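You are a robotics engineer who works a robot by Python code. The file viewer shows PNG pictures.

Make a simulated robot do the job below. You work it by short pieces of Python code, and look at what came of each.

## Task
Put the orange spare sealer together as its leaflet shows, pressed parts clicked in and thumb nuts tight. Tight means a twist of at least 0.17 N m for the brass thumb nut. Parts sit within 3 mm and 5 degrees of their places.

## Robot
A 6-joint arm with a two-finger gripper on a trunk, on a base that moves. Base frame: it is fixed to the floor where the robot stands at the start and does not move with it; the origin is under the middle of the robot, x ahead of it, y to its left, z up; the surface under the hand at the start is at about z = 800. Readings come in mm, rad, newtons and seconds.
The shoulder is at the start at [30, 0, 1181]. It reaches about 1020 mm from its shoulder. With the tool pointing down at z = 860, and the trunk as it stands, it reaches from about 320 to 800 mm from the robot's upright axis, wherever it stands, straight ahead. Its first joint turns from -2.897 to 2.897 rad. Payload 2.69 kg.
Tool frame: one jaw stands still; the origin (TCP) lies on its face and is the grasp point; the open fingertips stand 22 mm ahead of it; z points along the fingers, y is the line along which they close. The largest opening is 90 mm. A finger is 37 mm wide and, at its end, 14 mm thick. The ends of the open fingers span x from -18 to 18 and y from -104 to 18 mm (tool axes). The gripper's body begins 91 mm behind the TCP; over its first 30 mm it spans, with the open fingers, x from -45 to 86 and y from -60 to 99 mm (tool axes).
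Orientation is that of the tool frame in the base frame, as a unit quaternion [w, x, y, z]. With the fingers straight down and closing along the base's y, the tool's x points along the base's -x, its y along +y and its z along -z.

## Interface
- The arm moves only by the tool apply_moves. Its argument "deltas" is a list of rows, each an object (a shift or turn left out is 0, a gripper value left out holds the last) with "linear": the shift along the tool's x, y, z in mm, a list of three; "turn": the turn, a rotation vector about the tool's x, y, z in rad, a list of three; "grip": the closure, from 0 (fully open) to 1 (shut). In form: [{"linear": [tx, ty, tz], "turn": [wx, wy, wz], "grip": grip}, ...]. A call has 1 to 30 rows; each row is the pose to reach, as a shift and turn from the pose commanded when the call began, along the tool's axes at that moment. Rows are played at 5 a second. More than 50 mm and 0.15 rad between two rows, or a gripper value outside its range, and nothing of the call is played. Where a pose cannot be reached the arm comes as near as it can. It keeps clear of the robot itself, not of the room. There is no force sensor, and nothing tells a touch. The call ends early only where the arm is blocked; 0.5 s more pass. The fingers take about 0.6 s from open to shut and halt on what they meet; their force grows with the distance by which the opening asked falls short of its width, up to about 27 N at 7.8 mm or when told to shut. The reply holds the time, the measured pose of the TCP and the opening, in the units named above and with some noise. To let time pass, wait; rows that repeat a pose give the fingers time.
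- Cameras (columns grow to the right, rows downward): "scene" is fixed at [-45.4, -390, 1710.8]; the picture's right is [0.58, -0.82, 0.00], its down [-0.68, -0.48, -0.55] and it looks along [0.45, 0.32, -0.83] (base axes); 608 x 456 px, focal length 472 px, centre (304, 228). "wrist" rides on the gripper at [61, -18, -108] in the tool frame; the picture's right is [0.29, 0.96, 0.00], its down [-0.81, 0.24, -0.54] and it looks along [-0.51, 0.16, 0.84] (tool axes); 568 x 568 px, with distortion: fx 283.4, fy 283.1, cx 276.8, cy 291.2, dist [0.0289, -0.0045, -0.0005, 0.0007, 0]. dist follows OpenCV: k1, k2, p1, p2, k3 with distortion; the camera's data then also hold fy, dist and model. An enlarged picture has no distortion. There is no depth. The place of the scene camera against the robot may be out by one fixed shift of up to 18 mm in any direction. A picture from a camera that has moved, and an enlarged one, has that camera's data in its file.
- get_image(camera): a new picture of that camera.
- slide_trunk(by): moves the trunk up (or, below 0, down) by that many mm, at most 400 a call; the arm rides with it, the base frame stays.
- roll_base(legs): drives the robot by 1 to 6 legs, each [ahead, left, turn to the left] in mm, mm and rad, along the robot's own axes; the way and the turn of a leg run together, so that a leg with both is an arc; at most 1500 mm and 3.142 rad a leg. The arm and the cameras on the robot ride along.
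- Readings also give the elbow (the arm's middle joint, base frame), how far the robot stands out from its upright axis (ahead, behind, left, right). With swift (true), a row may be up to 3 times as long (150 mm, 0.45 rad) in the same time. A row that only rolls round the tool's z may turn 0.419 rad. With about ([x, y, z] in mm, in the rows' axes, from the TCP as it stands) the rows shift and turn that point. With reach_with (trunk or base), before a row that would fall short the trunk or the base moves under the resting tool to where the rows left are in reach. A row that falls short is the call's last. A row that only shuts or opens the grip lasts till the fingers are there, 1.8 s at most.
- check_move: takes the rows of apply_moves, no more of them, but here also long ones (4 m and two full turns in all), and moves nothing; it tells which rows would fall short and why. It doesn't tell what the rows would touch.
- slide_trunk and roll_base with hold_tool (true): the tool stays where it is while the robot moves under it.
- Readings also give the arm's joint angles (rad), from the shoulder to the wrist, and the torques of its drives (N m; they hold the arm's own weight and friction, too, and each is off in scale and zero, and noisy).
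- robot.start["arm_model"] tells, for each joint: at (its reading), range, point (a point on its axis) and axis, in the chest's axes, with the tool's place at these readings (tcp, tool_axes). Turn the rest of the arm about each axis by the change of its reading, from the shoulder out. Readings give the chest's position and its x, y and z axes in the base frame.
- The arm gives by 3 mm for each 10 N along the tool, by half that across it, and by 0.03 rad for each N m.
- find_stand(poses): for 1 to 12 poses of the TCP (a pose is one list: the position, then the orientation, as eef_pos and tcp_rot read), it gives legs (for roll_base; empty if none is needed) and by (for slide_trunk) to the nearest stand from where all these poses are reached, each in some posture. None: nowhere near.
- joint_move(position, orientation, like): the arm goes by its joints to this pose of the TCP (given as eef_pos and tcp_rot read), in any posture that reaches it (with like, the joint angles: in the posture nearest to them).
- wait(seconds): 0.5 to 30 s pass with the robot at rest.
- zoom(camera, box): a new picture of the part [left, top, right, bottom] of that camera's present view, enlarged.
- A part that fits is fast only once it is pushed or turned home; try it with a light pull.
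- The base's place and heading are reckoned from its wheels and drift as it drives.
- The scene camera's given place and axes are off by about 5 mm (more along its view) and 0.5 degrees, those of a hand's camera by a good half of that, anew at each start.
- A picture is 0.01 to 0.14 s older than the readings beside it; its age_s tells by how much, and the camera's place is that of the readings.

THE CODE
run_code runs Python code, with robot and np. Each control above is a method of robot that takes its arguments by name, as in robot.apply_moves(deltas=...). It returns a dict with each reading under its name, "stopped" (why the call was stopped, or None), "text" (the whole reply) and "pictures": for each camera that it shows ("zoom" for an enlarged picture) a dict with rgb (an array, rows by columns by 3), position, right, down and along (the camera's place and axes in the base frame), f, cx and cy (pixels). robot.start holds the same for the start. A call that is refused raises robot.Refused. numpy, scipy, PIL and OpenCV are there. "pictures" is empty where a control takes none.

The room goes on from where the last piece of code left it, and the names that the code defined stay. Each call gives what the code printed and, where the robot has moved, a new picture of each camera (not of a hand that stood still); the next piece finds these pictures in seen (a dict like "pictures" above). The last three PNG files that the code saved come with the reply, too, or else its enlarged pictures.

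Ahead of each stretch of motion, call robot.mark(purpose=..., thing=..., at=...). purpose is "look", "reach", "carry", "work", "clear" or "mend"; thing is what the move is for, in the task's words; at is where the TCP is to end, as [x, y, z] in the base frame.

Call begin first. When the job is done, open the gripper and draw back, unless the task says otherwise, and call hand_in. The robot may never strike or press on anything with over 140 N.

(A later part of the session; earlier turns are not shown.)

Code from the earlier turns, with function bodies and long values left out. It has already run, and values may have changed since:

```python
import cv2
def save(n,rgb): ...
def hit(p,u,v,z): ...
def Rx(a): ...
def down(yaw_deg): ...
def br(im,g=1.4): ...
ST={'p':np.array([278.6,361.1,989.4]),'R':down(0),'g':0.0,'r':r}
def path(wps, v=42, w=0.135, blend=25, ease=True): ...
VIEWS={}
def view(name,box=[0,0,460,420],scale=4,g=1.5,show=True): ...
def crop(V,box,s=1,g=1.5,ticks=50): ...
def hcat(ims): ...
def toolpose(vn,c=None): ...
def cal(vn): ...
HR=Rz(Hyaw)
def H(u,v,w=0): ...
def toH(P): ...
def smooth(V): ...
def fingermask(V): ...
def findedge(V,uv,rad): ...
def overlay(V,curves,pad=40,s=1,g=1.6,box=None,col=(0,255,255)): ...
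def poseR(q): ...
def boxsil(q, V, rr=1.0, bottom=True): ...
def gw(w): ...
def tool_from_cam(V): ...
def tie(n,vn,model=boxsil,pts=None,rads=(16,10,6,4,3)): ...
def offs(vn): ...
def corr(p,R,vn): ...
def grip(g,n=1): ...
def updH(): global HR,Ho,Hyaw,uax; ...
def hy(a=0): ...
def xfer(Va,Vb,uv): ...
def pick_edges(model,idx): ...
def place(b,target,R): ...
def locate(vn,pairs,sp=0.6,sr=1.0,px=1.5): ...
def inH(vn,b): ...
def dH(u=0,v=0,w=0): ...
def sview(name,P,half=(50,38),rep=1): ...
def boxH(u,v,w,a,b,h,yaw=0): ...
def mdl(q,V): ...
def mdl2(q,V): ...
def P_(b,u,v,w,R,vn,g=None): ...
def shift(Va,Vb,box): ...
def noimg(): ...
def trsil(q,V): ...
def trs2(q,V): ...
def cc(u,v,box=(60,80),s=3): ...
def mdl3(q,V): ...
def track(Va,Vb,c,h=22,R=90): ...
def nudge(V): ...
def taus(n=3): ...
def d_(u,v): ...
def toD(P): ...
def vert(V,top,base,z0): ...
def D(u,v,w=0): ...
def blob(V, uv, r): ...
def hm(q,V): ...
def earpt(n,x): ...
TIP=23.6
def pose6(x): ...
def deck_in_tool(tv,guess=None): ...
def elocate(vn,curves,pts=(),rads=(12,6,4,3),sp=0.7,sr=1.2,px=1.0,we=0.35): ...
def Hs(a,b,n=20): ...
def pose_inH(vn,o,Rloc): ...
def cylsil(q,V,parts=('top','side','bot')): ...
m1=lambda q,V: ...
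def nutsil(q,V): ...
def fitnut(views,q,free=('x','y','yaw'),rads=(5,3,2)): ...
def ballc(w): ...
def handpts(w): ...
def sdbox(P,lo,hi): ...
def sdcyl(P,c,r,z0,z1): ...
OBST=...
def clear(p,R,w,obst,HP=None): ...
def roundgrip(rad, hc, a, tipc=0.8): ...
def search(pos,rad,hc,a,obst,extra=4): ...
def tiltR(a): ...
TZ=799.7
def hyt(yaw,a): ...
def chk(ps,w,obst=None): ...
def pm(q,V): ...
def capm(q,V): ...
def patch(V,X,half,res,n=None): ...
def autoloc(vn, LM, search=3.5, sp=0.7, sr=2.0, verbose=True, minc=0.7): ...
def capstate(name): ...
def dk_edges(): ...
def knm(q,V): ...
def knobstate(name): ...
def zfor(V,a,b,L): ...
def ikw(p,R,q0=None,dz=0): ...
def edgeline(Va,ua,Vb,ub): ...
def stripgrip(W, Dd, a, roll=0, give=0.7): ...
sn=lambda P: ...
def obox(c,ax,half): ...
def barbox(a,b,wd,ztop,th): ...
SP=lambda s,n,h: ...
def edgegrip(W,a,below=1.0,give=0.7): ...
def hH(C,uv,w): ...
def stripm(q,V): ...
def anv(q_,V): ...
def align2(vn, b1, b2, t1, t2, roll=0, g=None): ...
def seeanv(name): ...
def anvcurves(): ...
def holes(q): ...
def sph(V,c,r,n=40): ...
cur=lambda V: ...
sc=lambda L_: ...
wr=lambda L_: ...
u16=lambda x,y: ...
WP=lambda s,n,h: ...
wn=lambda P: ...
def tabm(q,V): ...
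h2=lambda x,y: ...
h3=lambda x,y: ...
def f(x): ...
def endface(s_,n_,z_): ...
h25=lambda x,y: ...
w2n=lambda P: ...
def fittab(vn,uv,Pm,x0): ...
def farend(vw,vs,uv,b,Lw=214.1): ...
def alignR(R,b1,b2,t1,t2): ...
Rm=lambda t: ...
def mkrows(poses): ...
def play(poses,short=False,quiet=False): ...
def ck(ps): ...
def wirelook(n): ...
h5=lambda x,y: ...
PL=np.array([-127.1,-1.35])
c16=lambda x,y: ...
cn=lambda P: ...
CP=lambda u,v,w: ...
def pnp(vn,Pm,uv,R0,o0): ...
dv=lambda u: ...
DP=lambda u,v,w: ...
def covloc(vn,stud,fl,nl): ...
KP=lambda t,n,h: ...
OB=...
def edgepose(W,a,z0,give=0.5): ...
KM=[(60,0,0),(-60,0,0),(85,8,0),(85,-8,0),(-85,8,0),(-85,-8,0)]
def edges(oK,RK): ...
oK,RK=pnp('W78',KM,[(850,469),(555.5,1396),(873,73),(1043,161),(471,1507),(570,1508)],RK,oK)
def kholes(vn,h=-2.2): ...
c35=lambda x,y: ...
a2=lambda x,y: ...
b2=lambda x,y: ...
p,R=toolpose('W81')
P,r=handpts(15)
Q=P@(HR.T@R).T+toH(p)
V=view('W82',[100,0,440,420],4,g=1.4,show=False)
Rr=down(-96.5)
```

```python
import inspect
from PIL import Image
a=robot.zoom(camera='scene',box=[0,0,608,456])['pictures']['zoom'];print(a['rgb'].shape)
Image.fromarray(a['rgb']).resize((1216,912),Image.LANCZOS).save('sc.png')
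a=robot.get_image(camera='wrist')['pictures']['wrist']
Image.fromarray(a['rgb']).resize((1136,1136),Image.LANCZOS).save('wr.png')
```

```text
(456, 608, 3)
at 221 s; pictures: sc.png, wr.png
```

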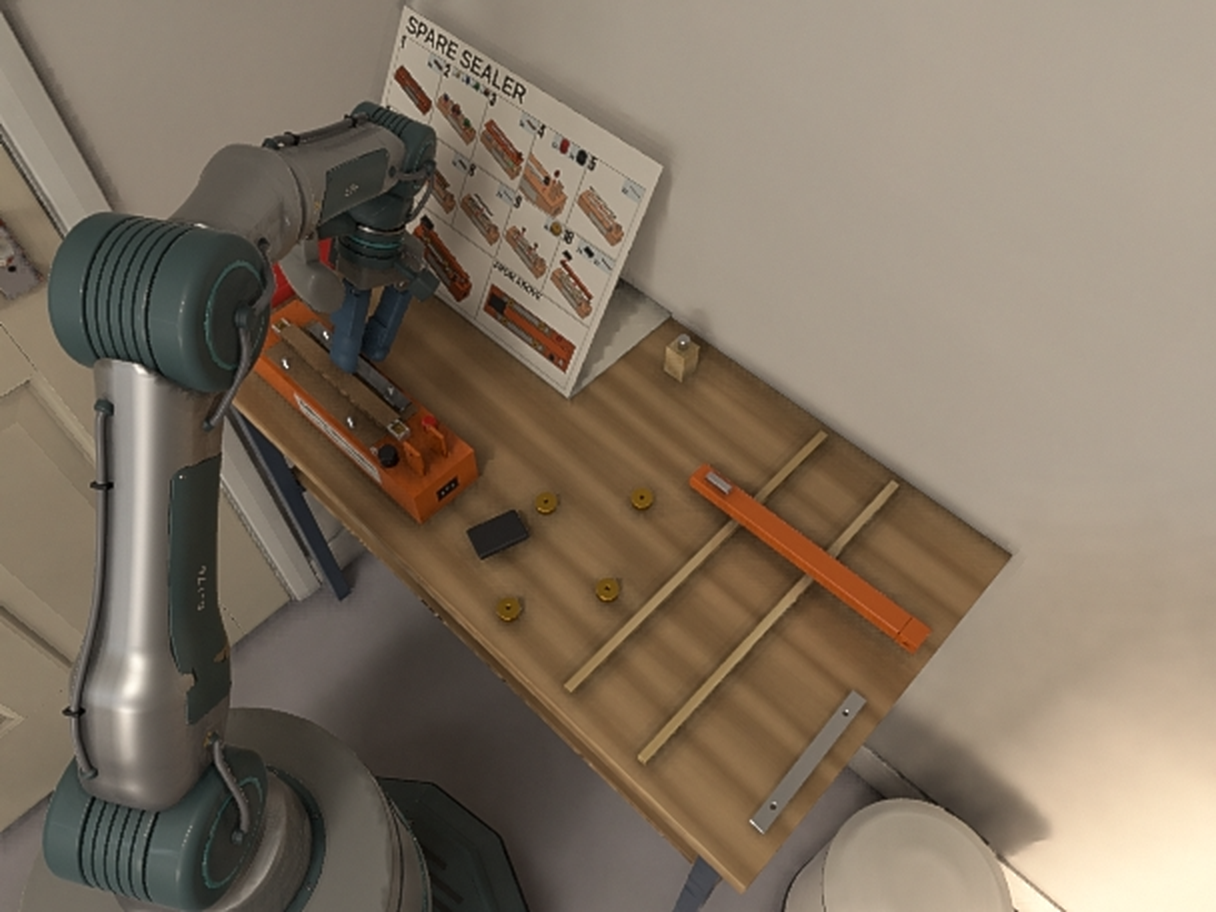

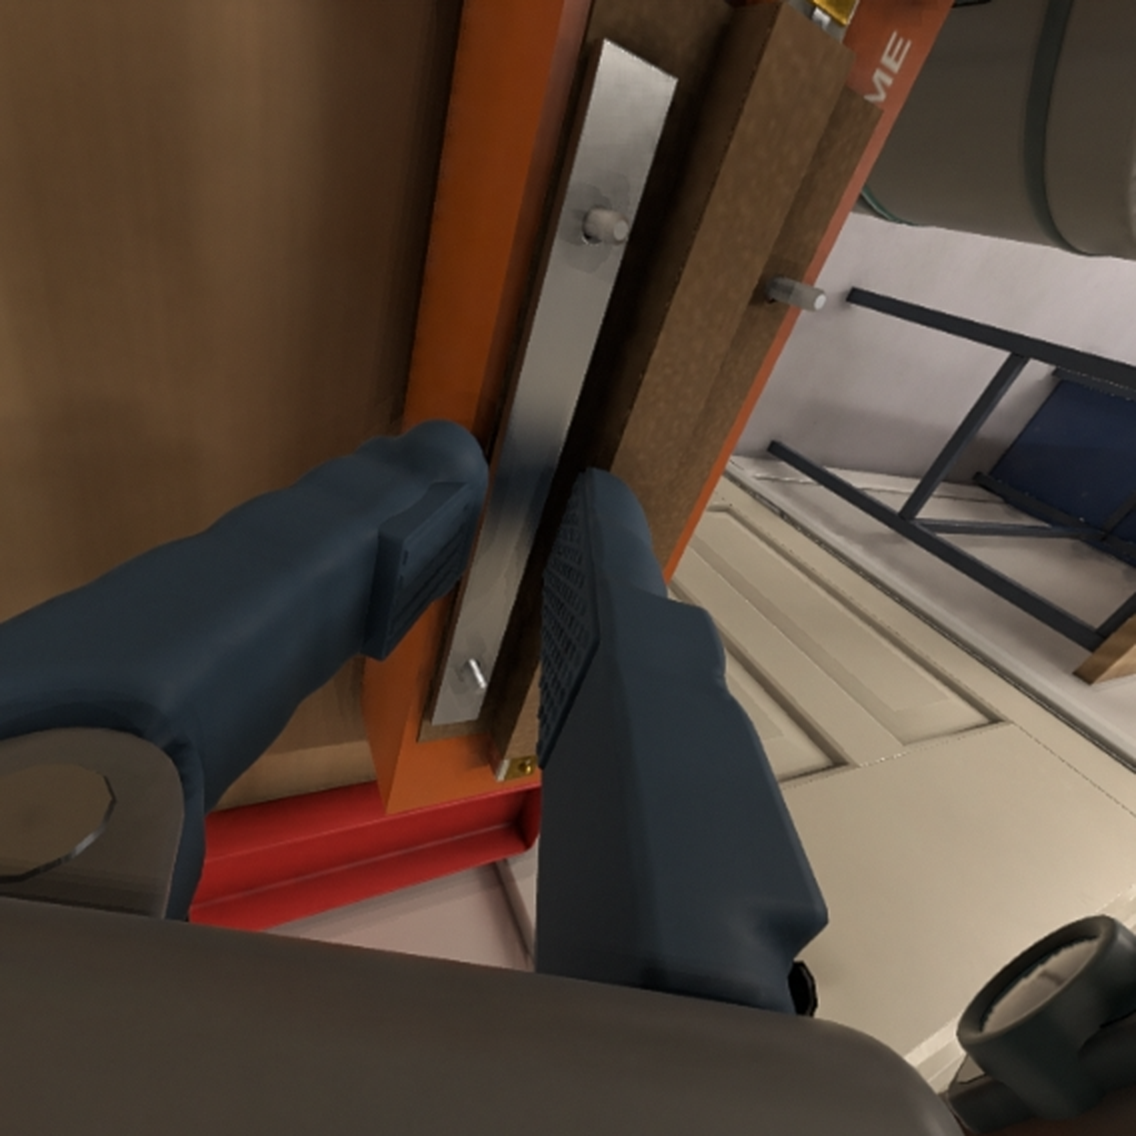

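```python
dK=np.array([0.993,-0.114,0]);dK/=np.linalg.norm(dK)
R0=ST['R'];p0=ST['p']
Rpush=down(-96.5)
pA=p0+[0,0,2.0]
pB=pA-R0[:,2]*20
pC=np.array([345,190,955.])
pD=np.array([365,-150,950.])
pE=np.array([363,-407,0])+dK*9+[0,0,TZ+TIP+22]
ps=path([(pA,None,None),(pB,None,None),(pC,down(70)@tiltR(20),None),(pD,down(-30)@tiltR(5),None),(pE+[0,8,35],Rpush,None),(pE,Rpush,None)],blend=30)
print(len(ps));chk(ps[:12],20);ck(ps)
for p_,R_,g_ in ps[:10]: print(toH(p_+R_[:,2]*TIP).round(1))
print(ikw(pE,Rpush))
```

```text
27
least clearance (6.110606269418674, 'hat')
27 every row is in reach
[-25.8  23.1  85.6]
[ -3.   26.7 108.8]
[ 28.9  27.3 128.1]
[ 55.5  31.2 133.4]
[ 79.9  36.7 132.9]
[104.5  42.3 132.4]
[129.1  47.9 131.9]
[153.9  53.5 131.4]
[178.7  59.2 130.9]
[203.6  64.9 130.4]
(array([ 0.7 ,  0.68,  0.  ,  1.41, -0.  ,  1.06,  0.99]), np.float64(0.0))
at 221 s; pictures: scene, wrist
```

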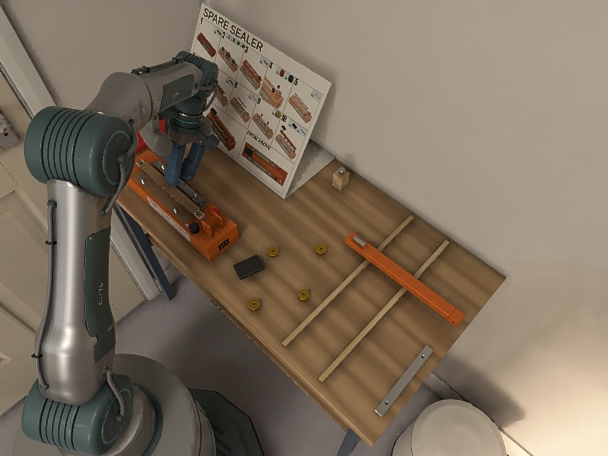

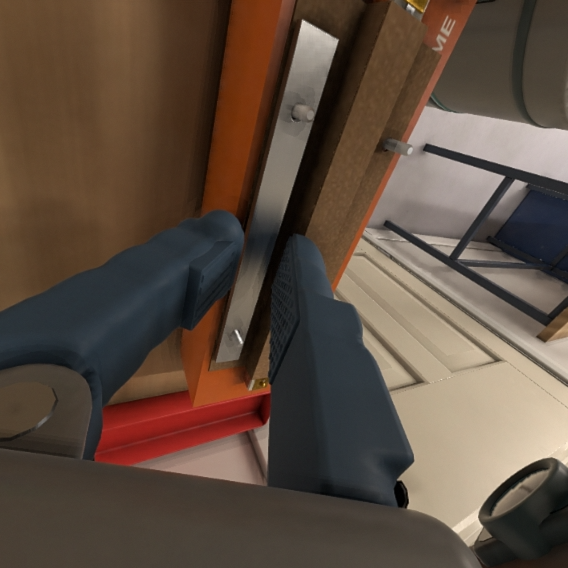

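```python
robot.mark(purpose='clear',thing='clamp strip',at=ps[2][0].tolist())
play(ps[:3],short=True,quiet=True) if False else None
robot.mark(purpose='reach',thing='second clamp strip',at=pE.tolist())
play(ps)
view('W84',box=[0,0,460,420],scale=3);C=sview('S84',np.array([280,-397,803.]),half=(62,62));save('S84.png',br(C['rgb'],1.3))
```

```text
t 226.8 pos [ 372.5 -410.4  844.6] err [ 0.559 -2.374 -0.7  ] rot err mrad [2. 4. 3.] yaw -96.32 open 19.5 stop None
   q [0.705, 0.677, 0.0, 1.403, -0.002, 1.063, 0.979] tau [0.16, -33.1, -1.52, -12.39, 0.11, -0.08, 0.12] chest [-137.8, -2.3, 940.4]
at 227 s; pictures: scene, wrist, W84.png, S84.png
```

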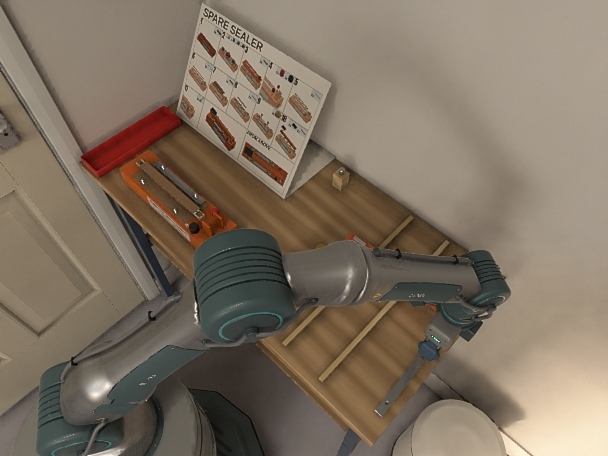

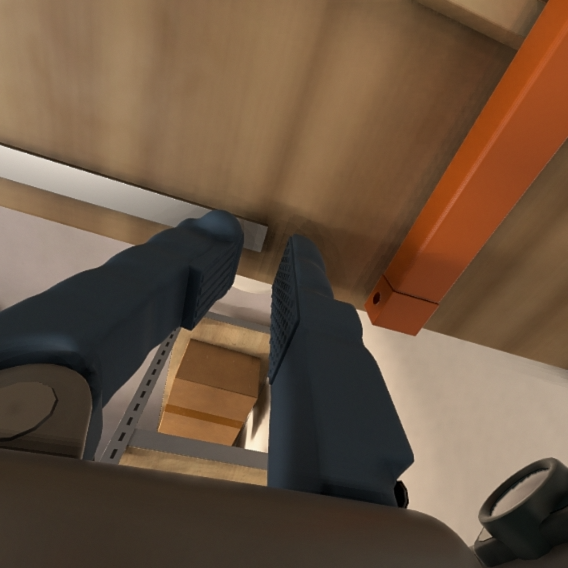

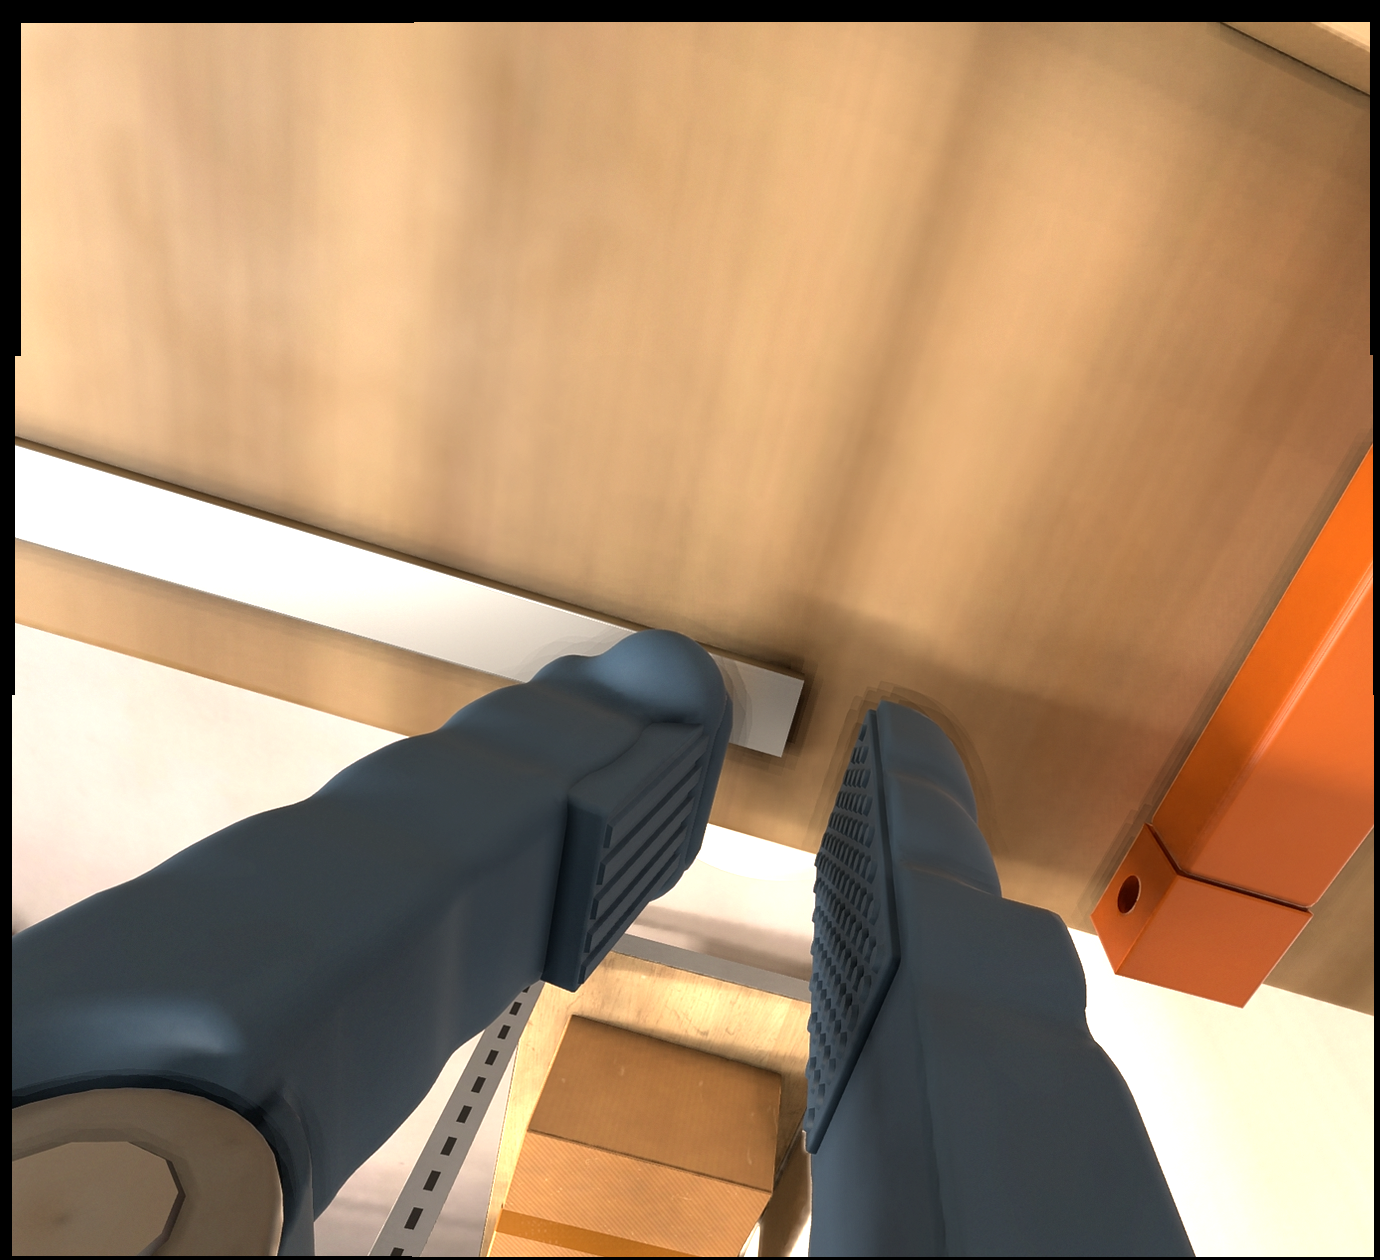

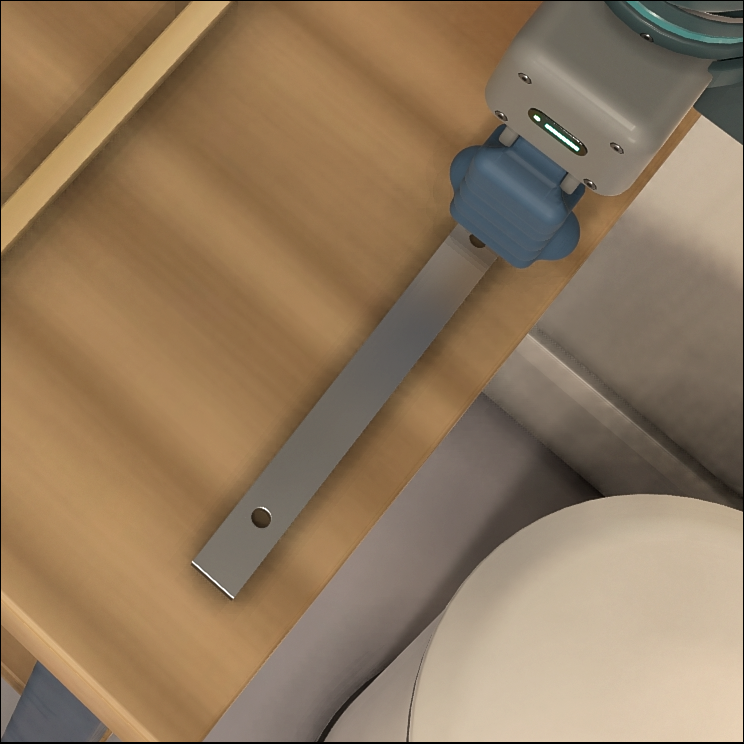

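```python
C=cal('W84');p_,R_=toolpose('W84');print(p_,offs('W84')[0])
save('a.png',hcat([crop(C,[700,620,860,790],5,1.0),crop(C,[0,410,160,640],4,0.8)]))
for z in (802.5,803.5,804.5):
    P=[hit(C,*uv,z) for uv in [(803,680),(783,756),(15,446),(15,538)]];print(z,np.round(P,1).tolist(),np.linalg.norm(P[0]-P[1]).round(2))
print([hit(C,*uv,TZ).round(1) for uv in [(15,622),(400,733),(1373,1013)]])
S=cal('S84');print([hit(S,*uv,803.5).round(1) for uv in [(261,517),(192,563),(233,598)]],[hit(S,*uv,TZ).round(1) for uv in [(1,592),(158,742),(201,742),(700,110)]])
```

```text
[ 372.362 -410.107  844.529] [ 0.421 -2.081 -0.771]
802.5 [[363.6, -399.3, 802.5], [362.3, -415.2, 802.5], [231.6, -384.4, 802.5], [227.1, -399.6, 802.5]] 15.88
803.5 [[363.5, -399.0, 803.5], [362.3, -414.7, 803.5], [232.4, -384.2, 803.5], [227.9, -399.3, 803.5]] 15.78
804.5 [[363.5, -398.6, 804.5], [362.3, -414.3, 804.5], [233.3, -383.9, 804.5], [228.8, -398.9, 804.5]] 15.67
[array([ 220. , -416.3,  799.7]), array([ 287.7, -425.6,  799.7]), array([ 511.4, -456.2,  799.7])]
[array([ 219.6, -390.2,  803.5]), array([ 195.2, -379.7,  803.5]), array([ 193.7, -395.3,  803.5])] [array([ 154.3, -336.2,  799.7]), array([ 145.9, -397.9,  799.7]), array([ 153.5, -408.4,  799.7]), array([ 423.9, -444.3,  799.7])]
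at 227 s; pictures: a.png
```

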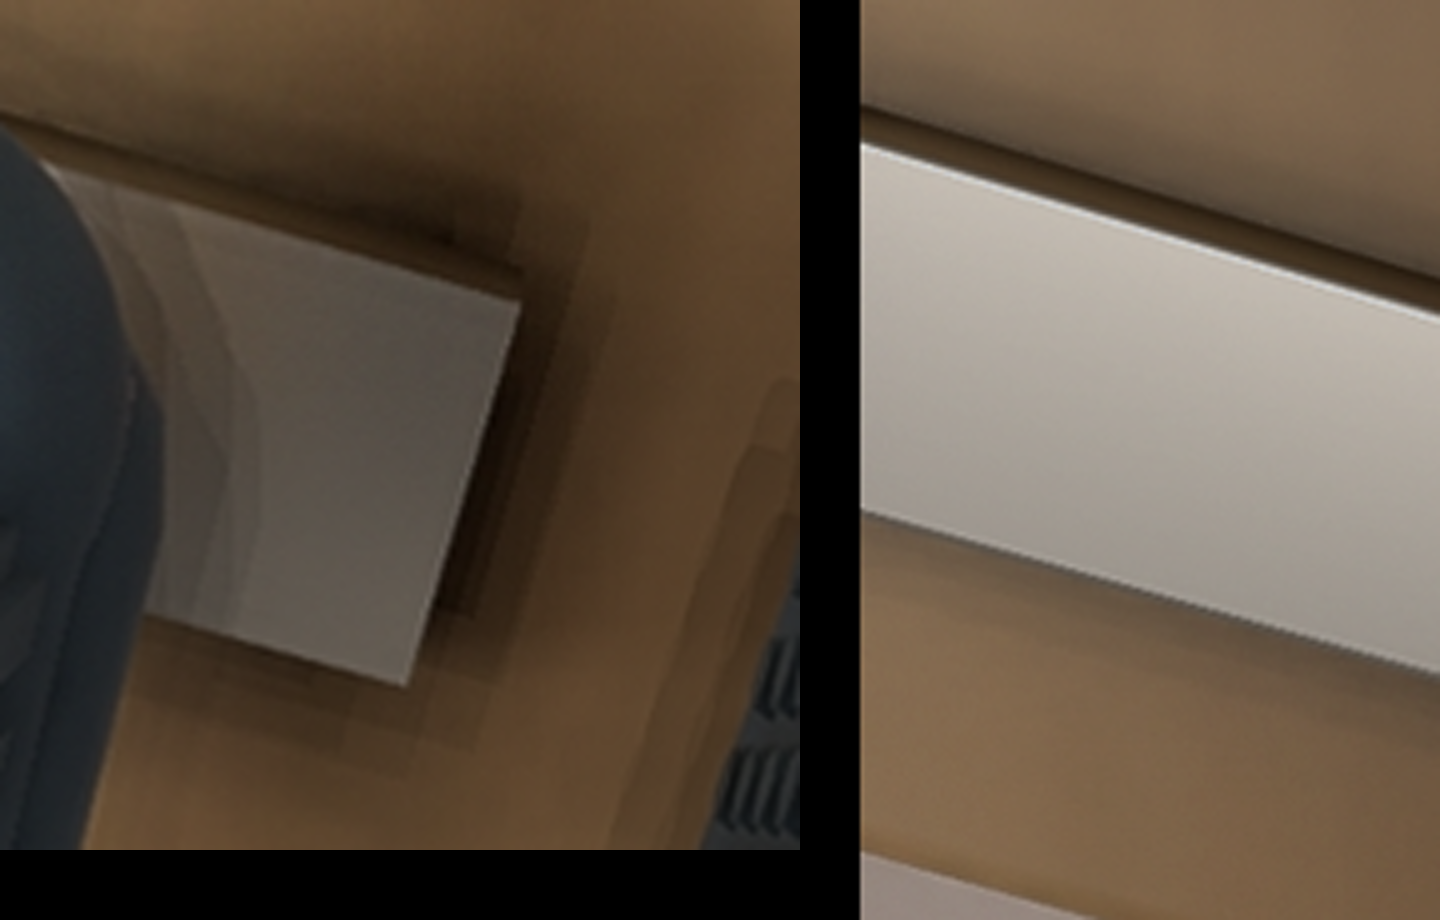

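```python
Rpush=down(-97.2);d2=Rpush[:,1]
e=np.array([362.9,-406.9,TZ+1.3+TIP])
oc=np.array([0.3,-1.0,-0.4])
p1=e+d2*5-oc;p2=e-d2*92.5-oc*[1,0.3,1]
ps=path([(p1+[0,0,3],Rpush,None),(p1-d2*2,None,None)],v=12,blend=3)
ps2=[(p1+(p2-p1)*t,Rpush,ST['g']) for t in (0.07,0.17,0.32,0.49,0.66,0.81,0.92,0.98,1.0)]
ck(ps+ps2)
robot.mark(purpose='work',thing='second clamp strip',at=p2.tolist())
play(ps+ps2)
view('W85',box=[0,0,460,420],scale=3,g=1.1);C=sview('S85',np.array([190,-385,803.]),half=(62,62));save('S85.png',br(C['rgb'],1.3))
```

```text
13 every row is in reach
t 230.6 pos [ 270.6 -395.1  824.8] err [-0.229 -0.093 -0.2  ] rot err mrad [ 2.  4. -0.] yaw -97.22 open 19.5 stop None
   q [0.805, 0.517, 0.0, 1.749, 0.0, 0.878, 0.895] tau [0.15, -27.93, -1.75, -10.82, 0.0, -0.06, 0.08] chest [-138.3, -2.2, 940.4]
at 231 s; pictures: scene, wrist, W85.png, S85.png
```

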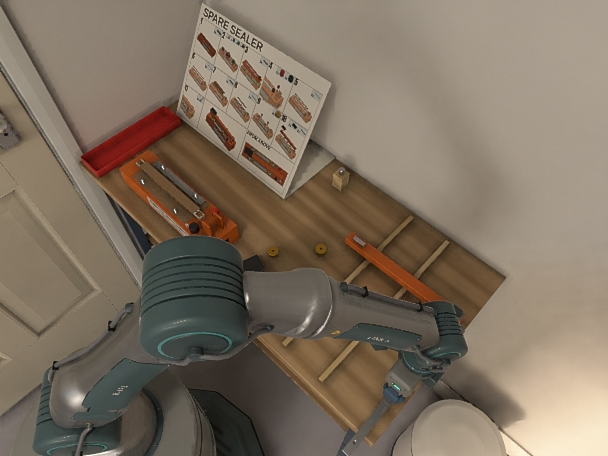

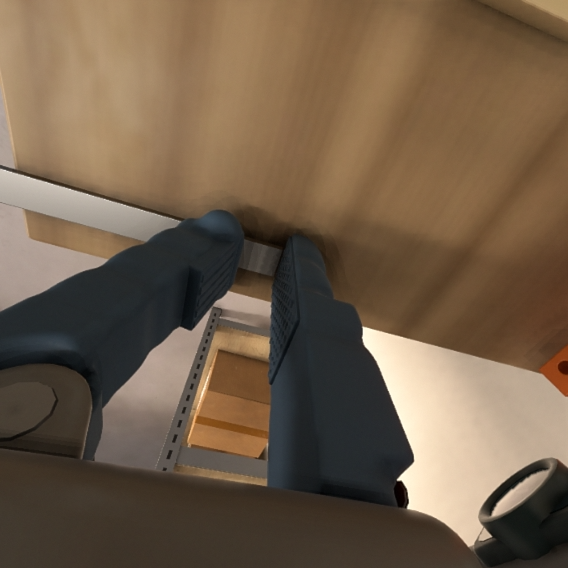

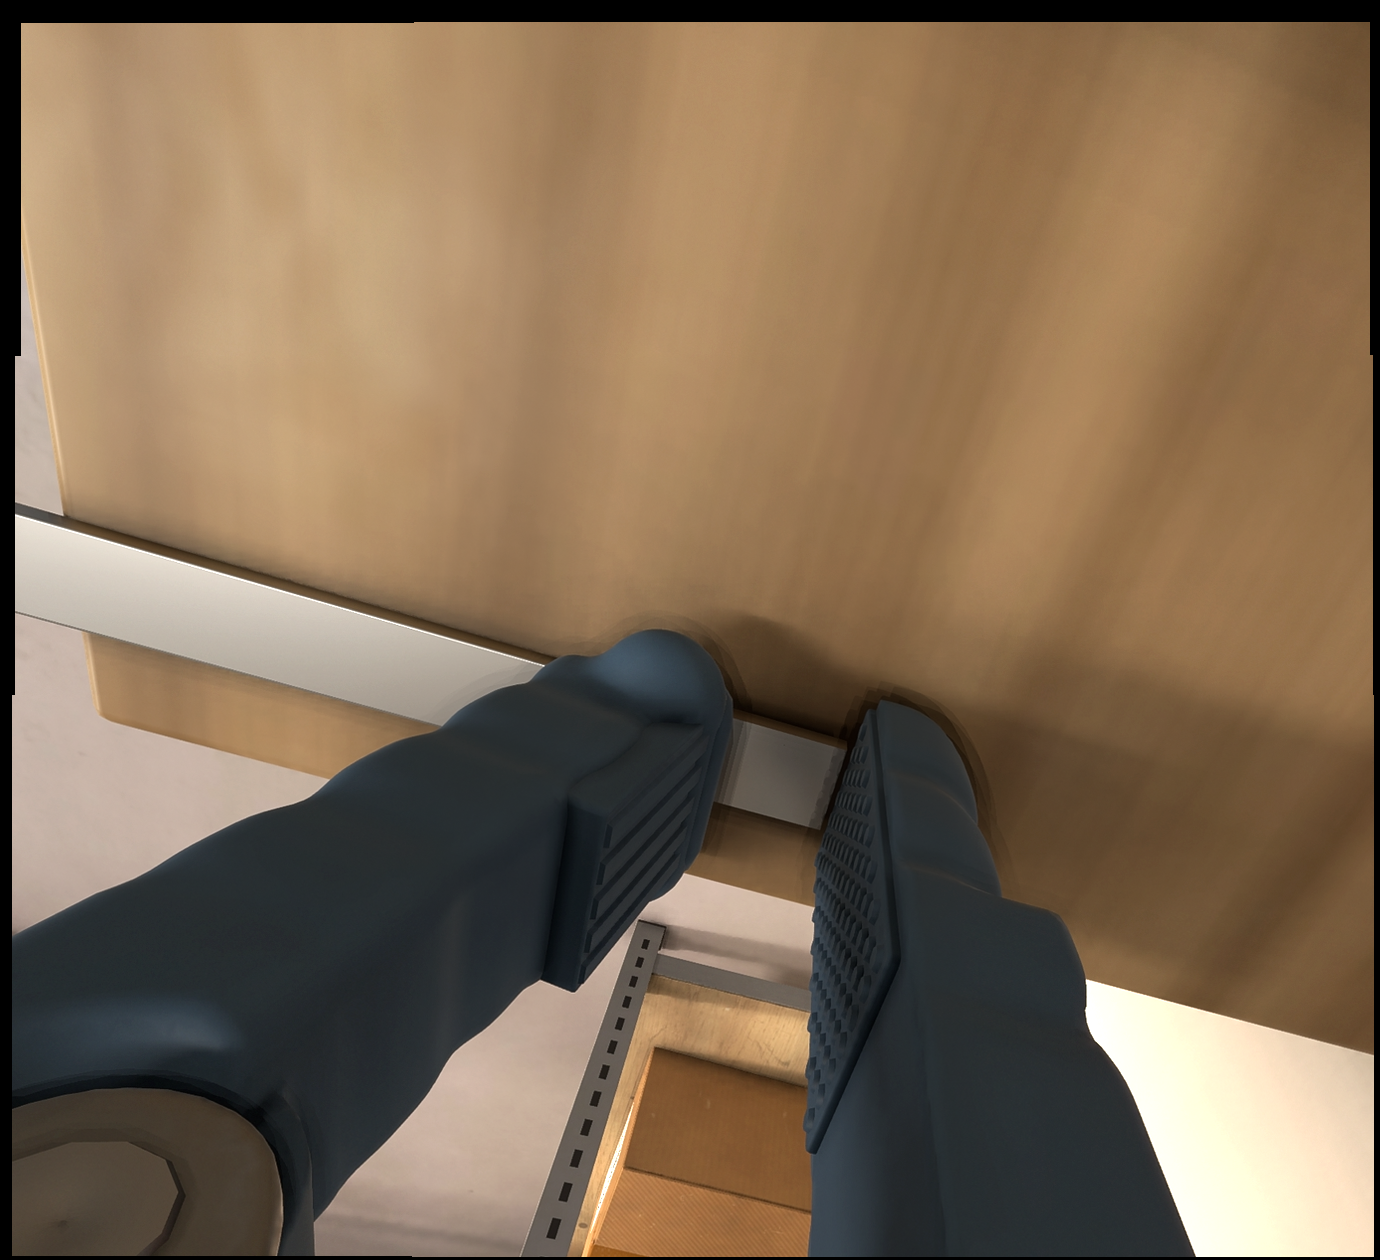

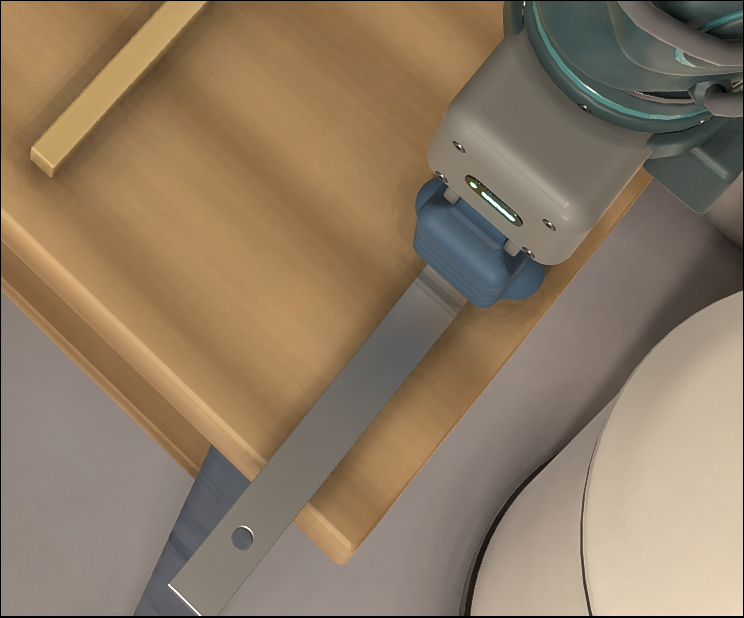

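```python
C=cal('W85');S=cal('S85')
wl=[hit(C,*uv,803.5) for uv in [(16,513),(545,666),(735,719),(838,748)]];wr_=[hit(C,*uv,803.5) for uv in [(16,611),(443,725),(720,802),(818,828)]]
print(np.round(wl,1).tolist(),np.round(wr_,1).tolist())
print('edge',[hit(C,*uv,TZ).round(1) for uv in [(22,232),(63,514),(84,633),(100,715)]])
print('scene hole',hit(S,242.5,538,803.5).round(1),'corner',hit(S,168,585,803.5).round(1),'tab',[hit(S,*uv,TZ-1).round(1) for uv in [(1,222),(252,478),(296,521),(343,565)]])
# placing poses
for lean in (22,24,25,26):
  for u in (-80,-75):
    Rp=hy(-90)@tiltR(lean);pp=place([0,0,13],H(u,-21,84.5),Rp);print(lean,u,ikw(pp,Rp),clear(toH(pp),HR.T@Rp,16,OBST),clear(toH(pp),HR.T@Rp,20,OBST))
print(robot.start['arm_model'])
```

```text
[[145.2, -372.2, 803.5], [221.2, -382.3, 803.5], [252.1, -386.1, 803.5], [269.7, -388.2, 803.5]] [[140.4, -387.4, 803.5], [204.4, -395.4, 803.5], [251.2, -401.8, 803.5], [268.9, -404.0, 803.5]]
edge [array([ 154.1, -337.1,  799.7]), array([ 148.9, -372.3,  799.7]), array([ 146.7, -390.9,  799.7]), array([ 145.2, -405.3,  799.7])]
scene hole [ 126.6 -377.8  803.5] corner [ 102.9 -366.8  803.5] tab [array([ 161.2, -265.7,  798.7]), array([ 143.5, -371.2,  798.7]), array([ 141. , -388.4,  798.7]), array([ 138.8, -406.2,  798.7])]
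22 -80 (array([-0.79,  0.27,  0.  ,  1.98, -0.48,  0.71,  2.84]), np.float64(0.0)) (0.36838916365209684, 'hat') (0.36838916365209684, 'hat')
22 -75 (array([-0.79,  0.26,  0.  ,  2.  , -0.48,  0.7 ,  2.83]), np.float64(0.0)) (0.36838916365209684, 'hat') (0.36838916365209684, 'hat')
24 -80 (array([-0.81,  0.27,  0.  ,  2.  , -0.54,  0.69,  2.9 ]), np.float64(0.0)) (0.7957006080555118, 'hat') (0.7957006080555118, 'hat')
24 -75 (array([-0.8 ,  0.26,  0.  ,  2.01, -0.54,  0.69,  2.9 ]), np.float64(0.0)) (0.7957006080555118, 'hat') (0.7957006080555118, 'hat')
25 -80 (array([-0.81,  0.26,  0.  ,  2.01, -0.57,  0.69,  2.94]), np.float64(0.0)) (0.8426552644071365, 'hat') (0.8426552644071365, 'hat')
25 -75 (array([-0.81,  0.26,  0.  ,  2.02, -0.57,  0.68,  2.93]), np.float64(0.0)) (0.8426552644071081, 'hat') (0.8426552644071081, 'hat')
26 -80 (array([-0.82,  0.26,  0.  ,  2.02, -0.61,  0.68,  2.97]), np.float64(0.0)) (0.7687256247400233, 'hat') (0.7687256247400233, 'hat')
26 -75 (array([-0.82,  0.25,  0.  ,  2.03, -0.61,  0.68,  2.97]), np.float64(0.0)) (0.76872562474, 'hat') (0.76872562474, 'hat')
{'at': [-0.74665, 0.38694, 0.0, 1.74027, -0.00052, 1.01316, 0.74683], 'range': [[-2.86234, 2.86234], [-1.46608, 2.05949], [0.0, 0.0], [0.03491, 2.56563], [-2.86234, 2.86234], [-2.00713, 2.00713], [-3.00197, 3.00197]], 'point': [[27.7, -1.7, -172.4], [27.4, -2.0, 0.7], [60.8, 29.0, 113.5], [165.8, 126.2, 362.0], [255.8, 209.6, 332.6], [414.8, 356.6, 198.7], [415.0, 356.8, 128.7]], 'axis': [[0.0022, 0.0017, -1.0], [-0.6792, 0.734, -0.0003], [0.0, 0.0, 0.0], [-0.6792, 0.734, -0.0003], [0.6244, 0.5776, -0.5258], [-0.6794, 0.7338, -0.0007], [0.0035, 0.0023, -1.0]], 'slides': [False, False, False, False, False, False, False], 'tcp': [415.6, 357.2, -39.3], 'tool_axes': [[-1.0, -0.0001, -0.0035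], [-0.0001, 1.0, 0.0023], [0.0035, 0.0023, -1.0]]}
at 231 s; pictures: none, as the robot has not moved
```

```python
eK=np.array([269.3,-396.1,803.5]);aK=np.array([-0.9918,0.1278,0]);nK=np.array([0.1278,0.9918,0])
gc=eK+aK*147.0;print(gc,edgepose(16,13,13.5))
Rg=down(-7.34)@tiltR(13)
pg=place([0,0,13.5],gc+nK*8,Rg)
pre=pg+Rg[:,1]*2.5-Rg[:,2]*18
p0=ST['p']
ps=path([(p0+d2*3+[0,0,3],None,None),(p0+d2*2+[0,0,28],down(-92),None),(pre+[15,-2,14],down(-17)@tiltR(11.5),gw(25)),(pre,Rg,gw(25))],blend=15)
ck(ps);print(ikw(pg,Rg))
OB['clamp']=barbox(eK,eK+aK*170,16,803.5,4)
HP=handpts(22)
print([round(clear(p_,R_,22,{'c':OB['clamp']},HP)[0],1) for p_,R_,g_ in ps])
robot.mark(purpose='reach',thing='second clamp strip',at=pg.tolist())
play(ps)
view('W86',box=[100,100,400,440],scale=4,g=1.2);C=sview('S86',np.array([150,-375,803.]),half=(62,62));save('S86.png',br(C['rgb'],1.3))
```

```text
[ 123.505 -377.313  803.5  ] (np.float64(14.3), np.float64(23.4))
14 every row is in reach
(array([ 1.07,  0.41,  0.  ,  1.99,  0.16,  0.93, -1.05]), np.float64(0.0))
[9.2, 25.7, 25.2, 24.7, 24.2, 23.7, 23.2, 22.9, 22.6, 22.4, 22.2, 19.8, 11.6, 8.3]
t 233.8 pos [ 123.3 -375.1  835.5] err [-0.634 -1.109  0.745] rot err mrad [-2.  1. -1.] yaw -7.39 open 24.8 stop None
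   q [1.084, 0.38, 0.0, 1.967, 0.159, 0.983, -1.056] tau [0.47, -22.65, -1.26, -10.63, 0.06, 0.23, 0.12] chest [-139.5, -2.7, 941.1]
at 234 s; pictures: scene, wrist, W86.png, S86.png
```

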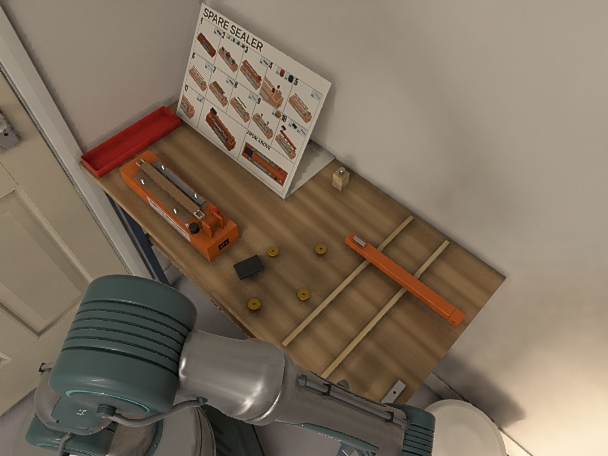

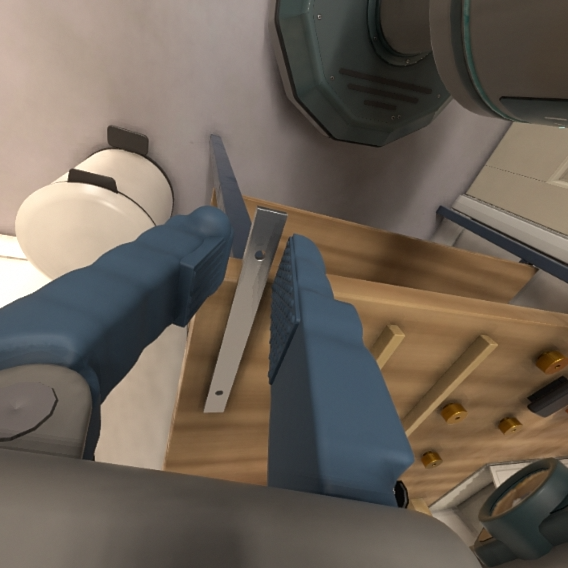

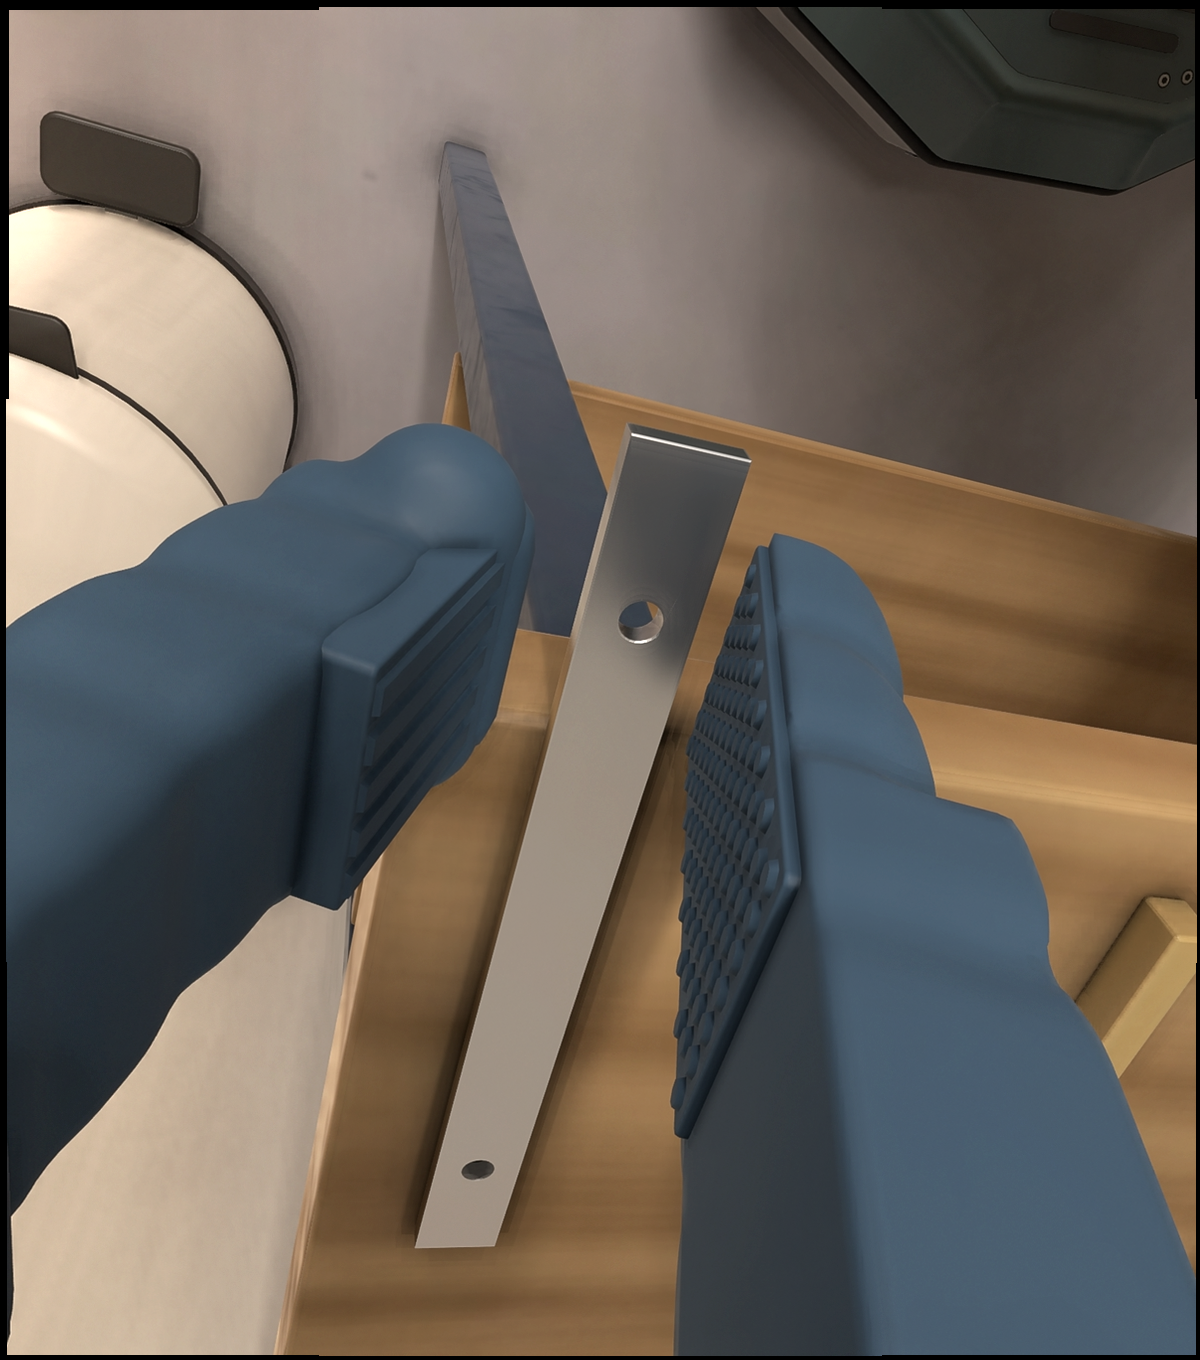

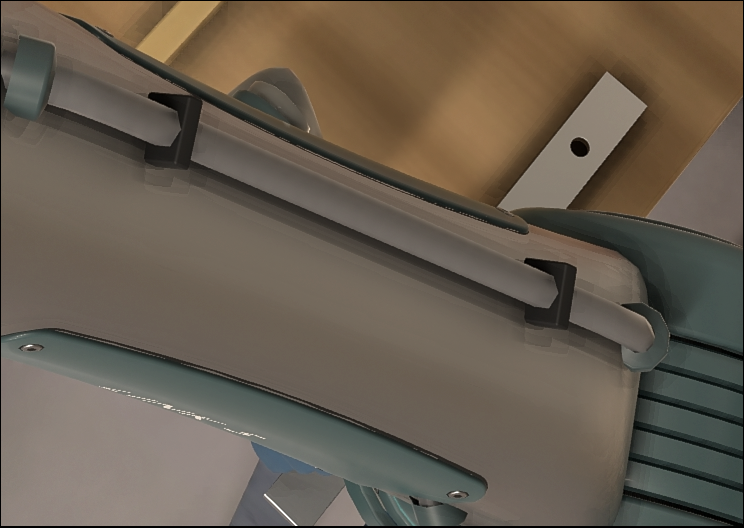

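```python
uv=[(641,621.5),(478,1169.5),(751,461),(631,433),(495,1246),(415,1248)]
oK,RK=pnp('W86',KM,uv,Rx(np.radians(13)),[-62,-10,30]);edges(oK,RK)
p_,R_=toolpose('W86');print((p_+R_@oK).round(2),(R_@RK).round(4))
C=cal('W86');print([hit(C,*q,803.5).round(1).tolist() for q in uv]);print('edge',[hit(C,*q,TZ).round(1) for q in [(500,722),(548,728),(940,786),(1195,820)]])
print(offs('W86'))
```

```text
pnp [-63.3   -9.8   31.08  -3.67   0.74  -2.96] res [-0.3 -0.1  0.2  0.3  0.1 -0.3  0.2  0.3 -0.2  0.1  0.  -0.3]
Traceback (most recent call last):
  File "code189", line 2, in <module>
    oK,RK=pnp('W86',KM,uv,Rx(np.radians(13)),[-62,-10,30]);edges(oK,RK)
                                                           ~~~~~^^^^^^^
  File "code170", line 5, in edges
    al=np.degrees(np.arctan2(a_[2]-b_[2],a_[1]-b_[1]));print('pad edge',a_.round(2),'ball edge',b_.round(2),'alpha %.1f'%al,edgepose(16,al,a_[2]));return a_,al
                                                                                                                            ~~~~~~~~^^^^^^^^^^^^^
  File "code167", line 9, in edgepose
    e=np.array([-W*np.cos(np.radians(a))+give,z0-W*np.sin(np.radians(a))]);ws=np.arange(W+8,0,-0.02);d=np.array([np.linalg.norm(ballc(w)-e) for w in ws]);w=ws[np.nonzero(d<=10)[0][0]]
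                                                                                                                                                               ~~~~~~~~~~~~~~~~~~~~^^^
IndexError: index 0 is out of bounds for axis 0 with size 0
at 234 s; pictures: none, as the robot has not moved
```

```python
p_,R_=toolpose('W86');cK=p_+R_@oK;RKw=R_@RK;print(cK.round(2),RKw.round(4))
C=cal('W86');print([hit(C,*q,803.5).round(1).tolist() for q in uv]);print('edge',[hit(C,*q,TZ).round(1) for q in [(500,722),(548,728),(940,786),(1195,820)]])
print(offs('W86'))
print('pad edge at x=0',oK+RK@[63.3,8,0])
```

```text
[ 185.99 -385.91  803.27] [[-0.992  0.127  0.001]
 [ 0.127  0.992  0.002]
 [-0.001  0.003 -1.   ]]
[[126.3, -378.3, 803.5], [245.2, -393.6, 803.5], [102.6, -367.3, 803.5], [100.5, -383.2, 803.5], [271.1, -388.7, 803.5], [269.1, -404.6, 803.5]]
edge [array([ 145.8, -395.8,  799.7]), array([ 146.6, -388.8,  799.7]), array([ 156.2, -322.6,  799.7]), array([ 163.1, -269.1,  799.7])]
(array([-0.404, -1.133,  0.941]), array([[ 1.   ,  0.002, -0.001],
       [-0.002,  1.   ,  0.001],
       [ 0.001, -0.001,  1.   ]]))
pad edge at x=0 [ 0.024 -2.19  32.804]
at 234 s; pictures: none, as the robot has not moved
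```

```python
p0=ST['p'];R0=ST['R']
pg=p0+R0@[0.5,-1.8,19.3]
ps=[(p0+R0@[0.2,0,6],R0,gw(25)),(p0+R0@[0.4,0,14],R0,gw(24)),(p0+R0@[0.5,-0.5,18.5],R0,gw(22)),(pg,R0,gw(21))]
play(ps)
view('W87',box=[100,100,400,440],scale=4,g=1.2)
```

```text
t 234.9 pos [ 123.3 -370.4  814.3] err [-0.468  0.961 -1.245] rot err mrad [ 2.  2. -1.] yaw -7.41 open 20.6 stop None
   q [1.08, 0.408, 0.0, 1.988, 0.164, 0.939, -1.061] tau [0.87, -23.63, -1.36, -10.19, 0.14, 0.25, 0.02] chest [-139.5, -2.8, 941.1]
at 235 s; pictures: scene, wrist, W87.png
```

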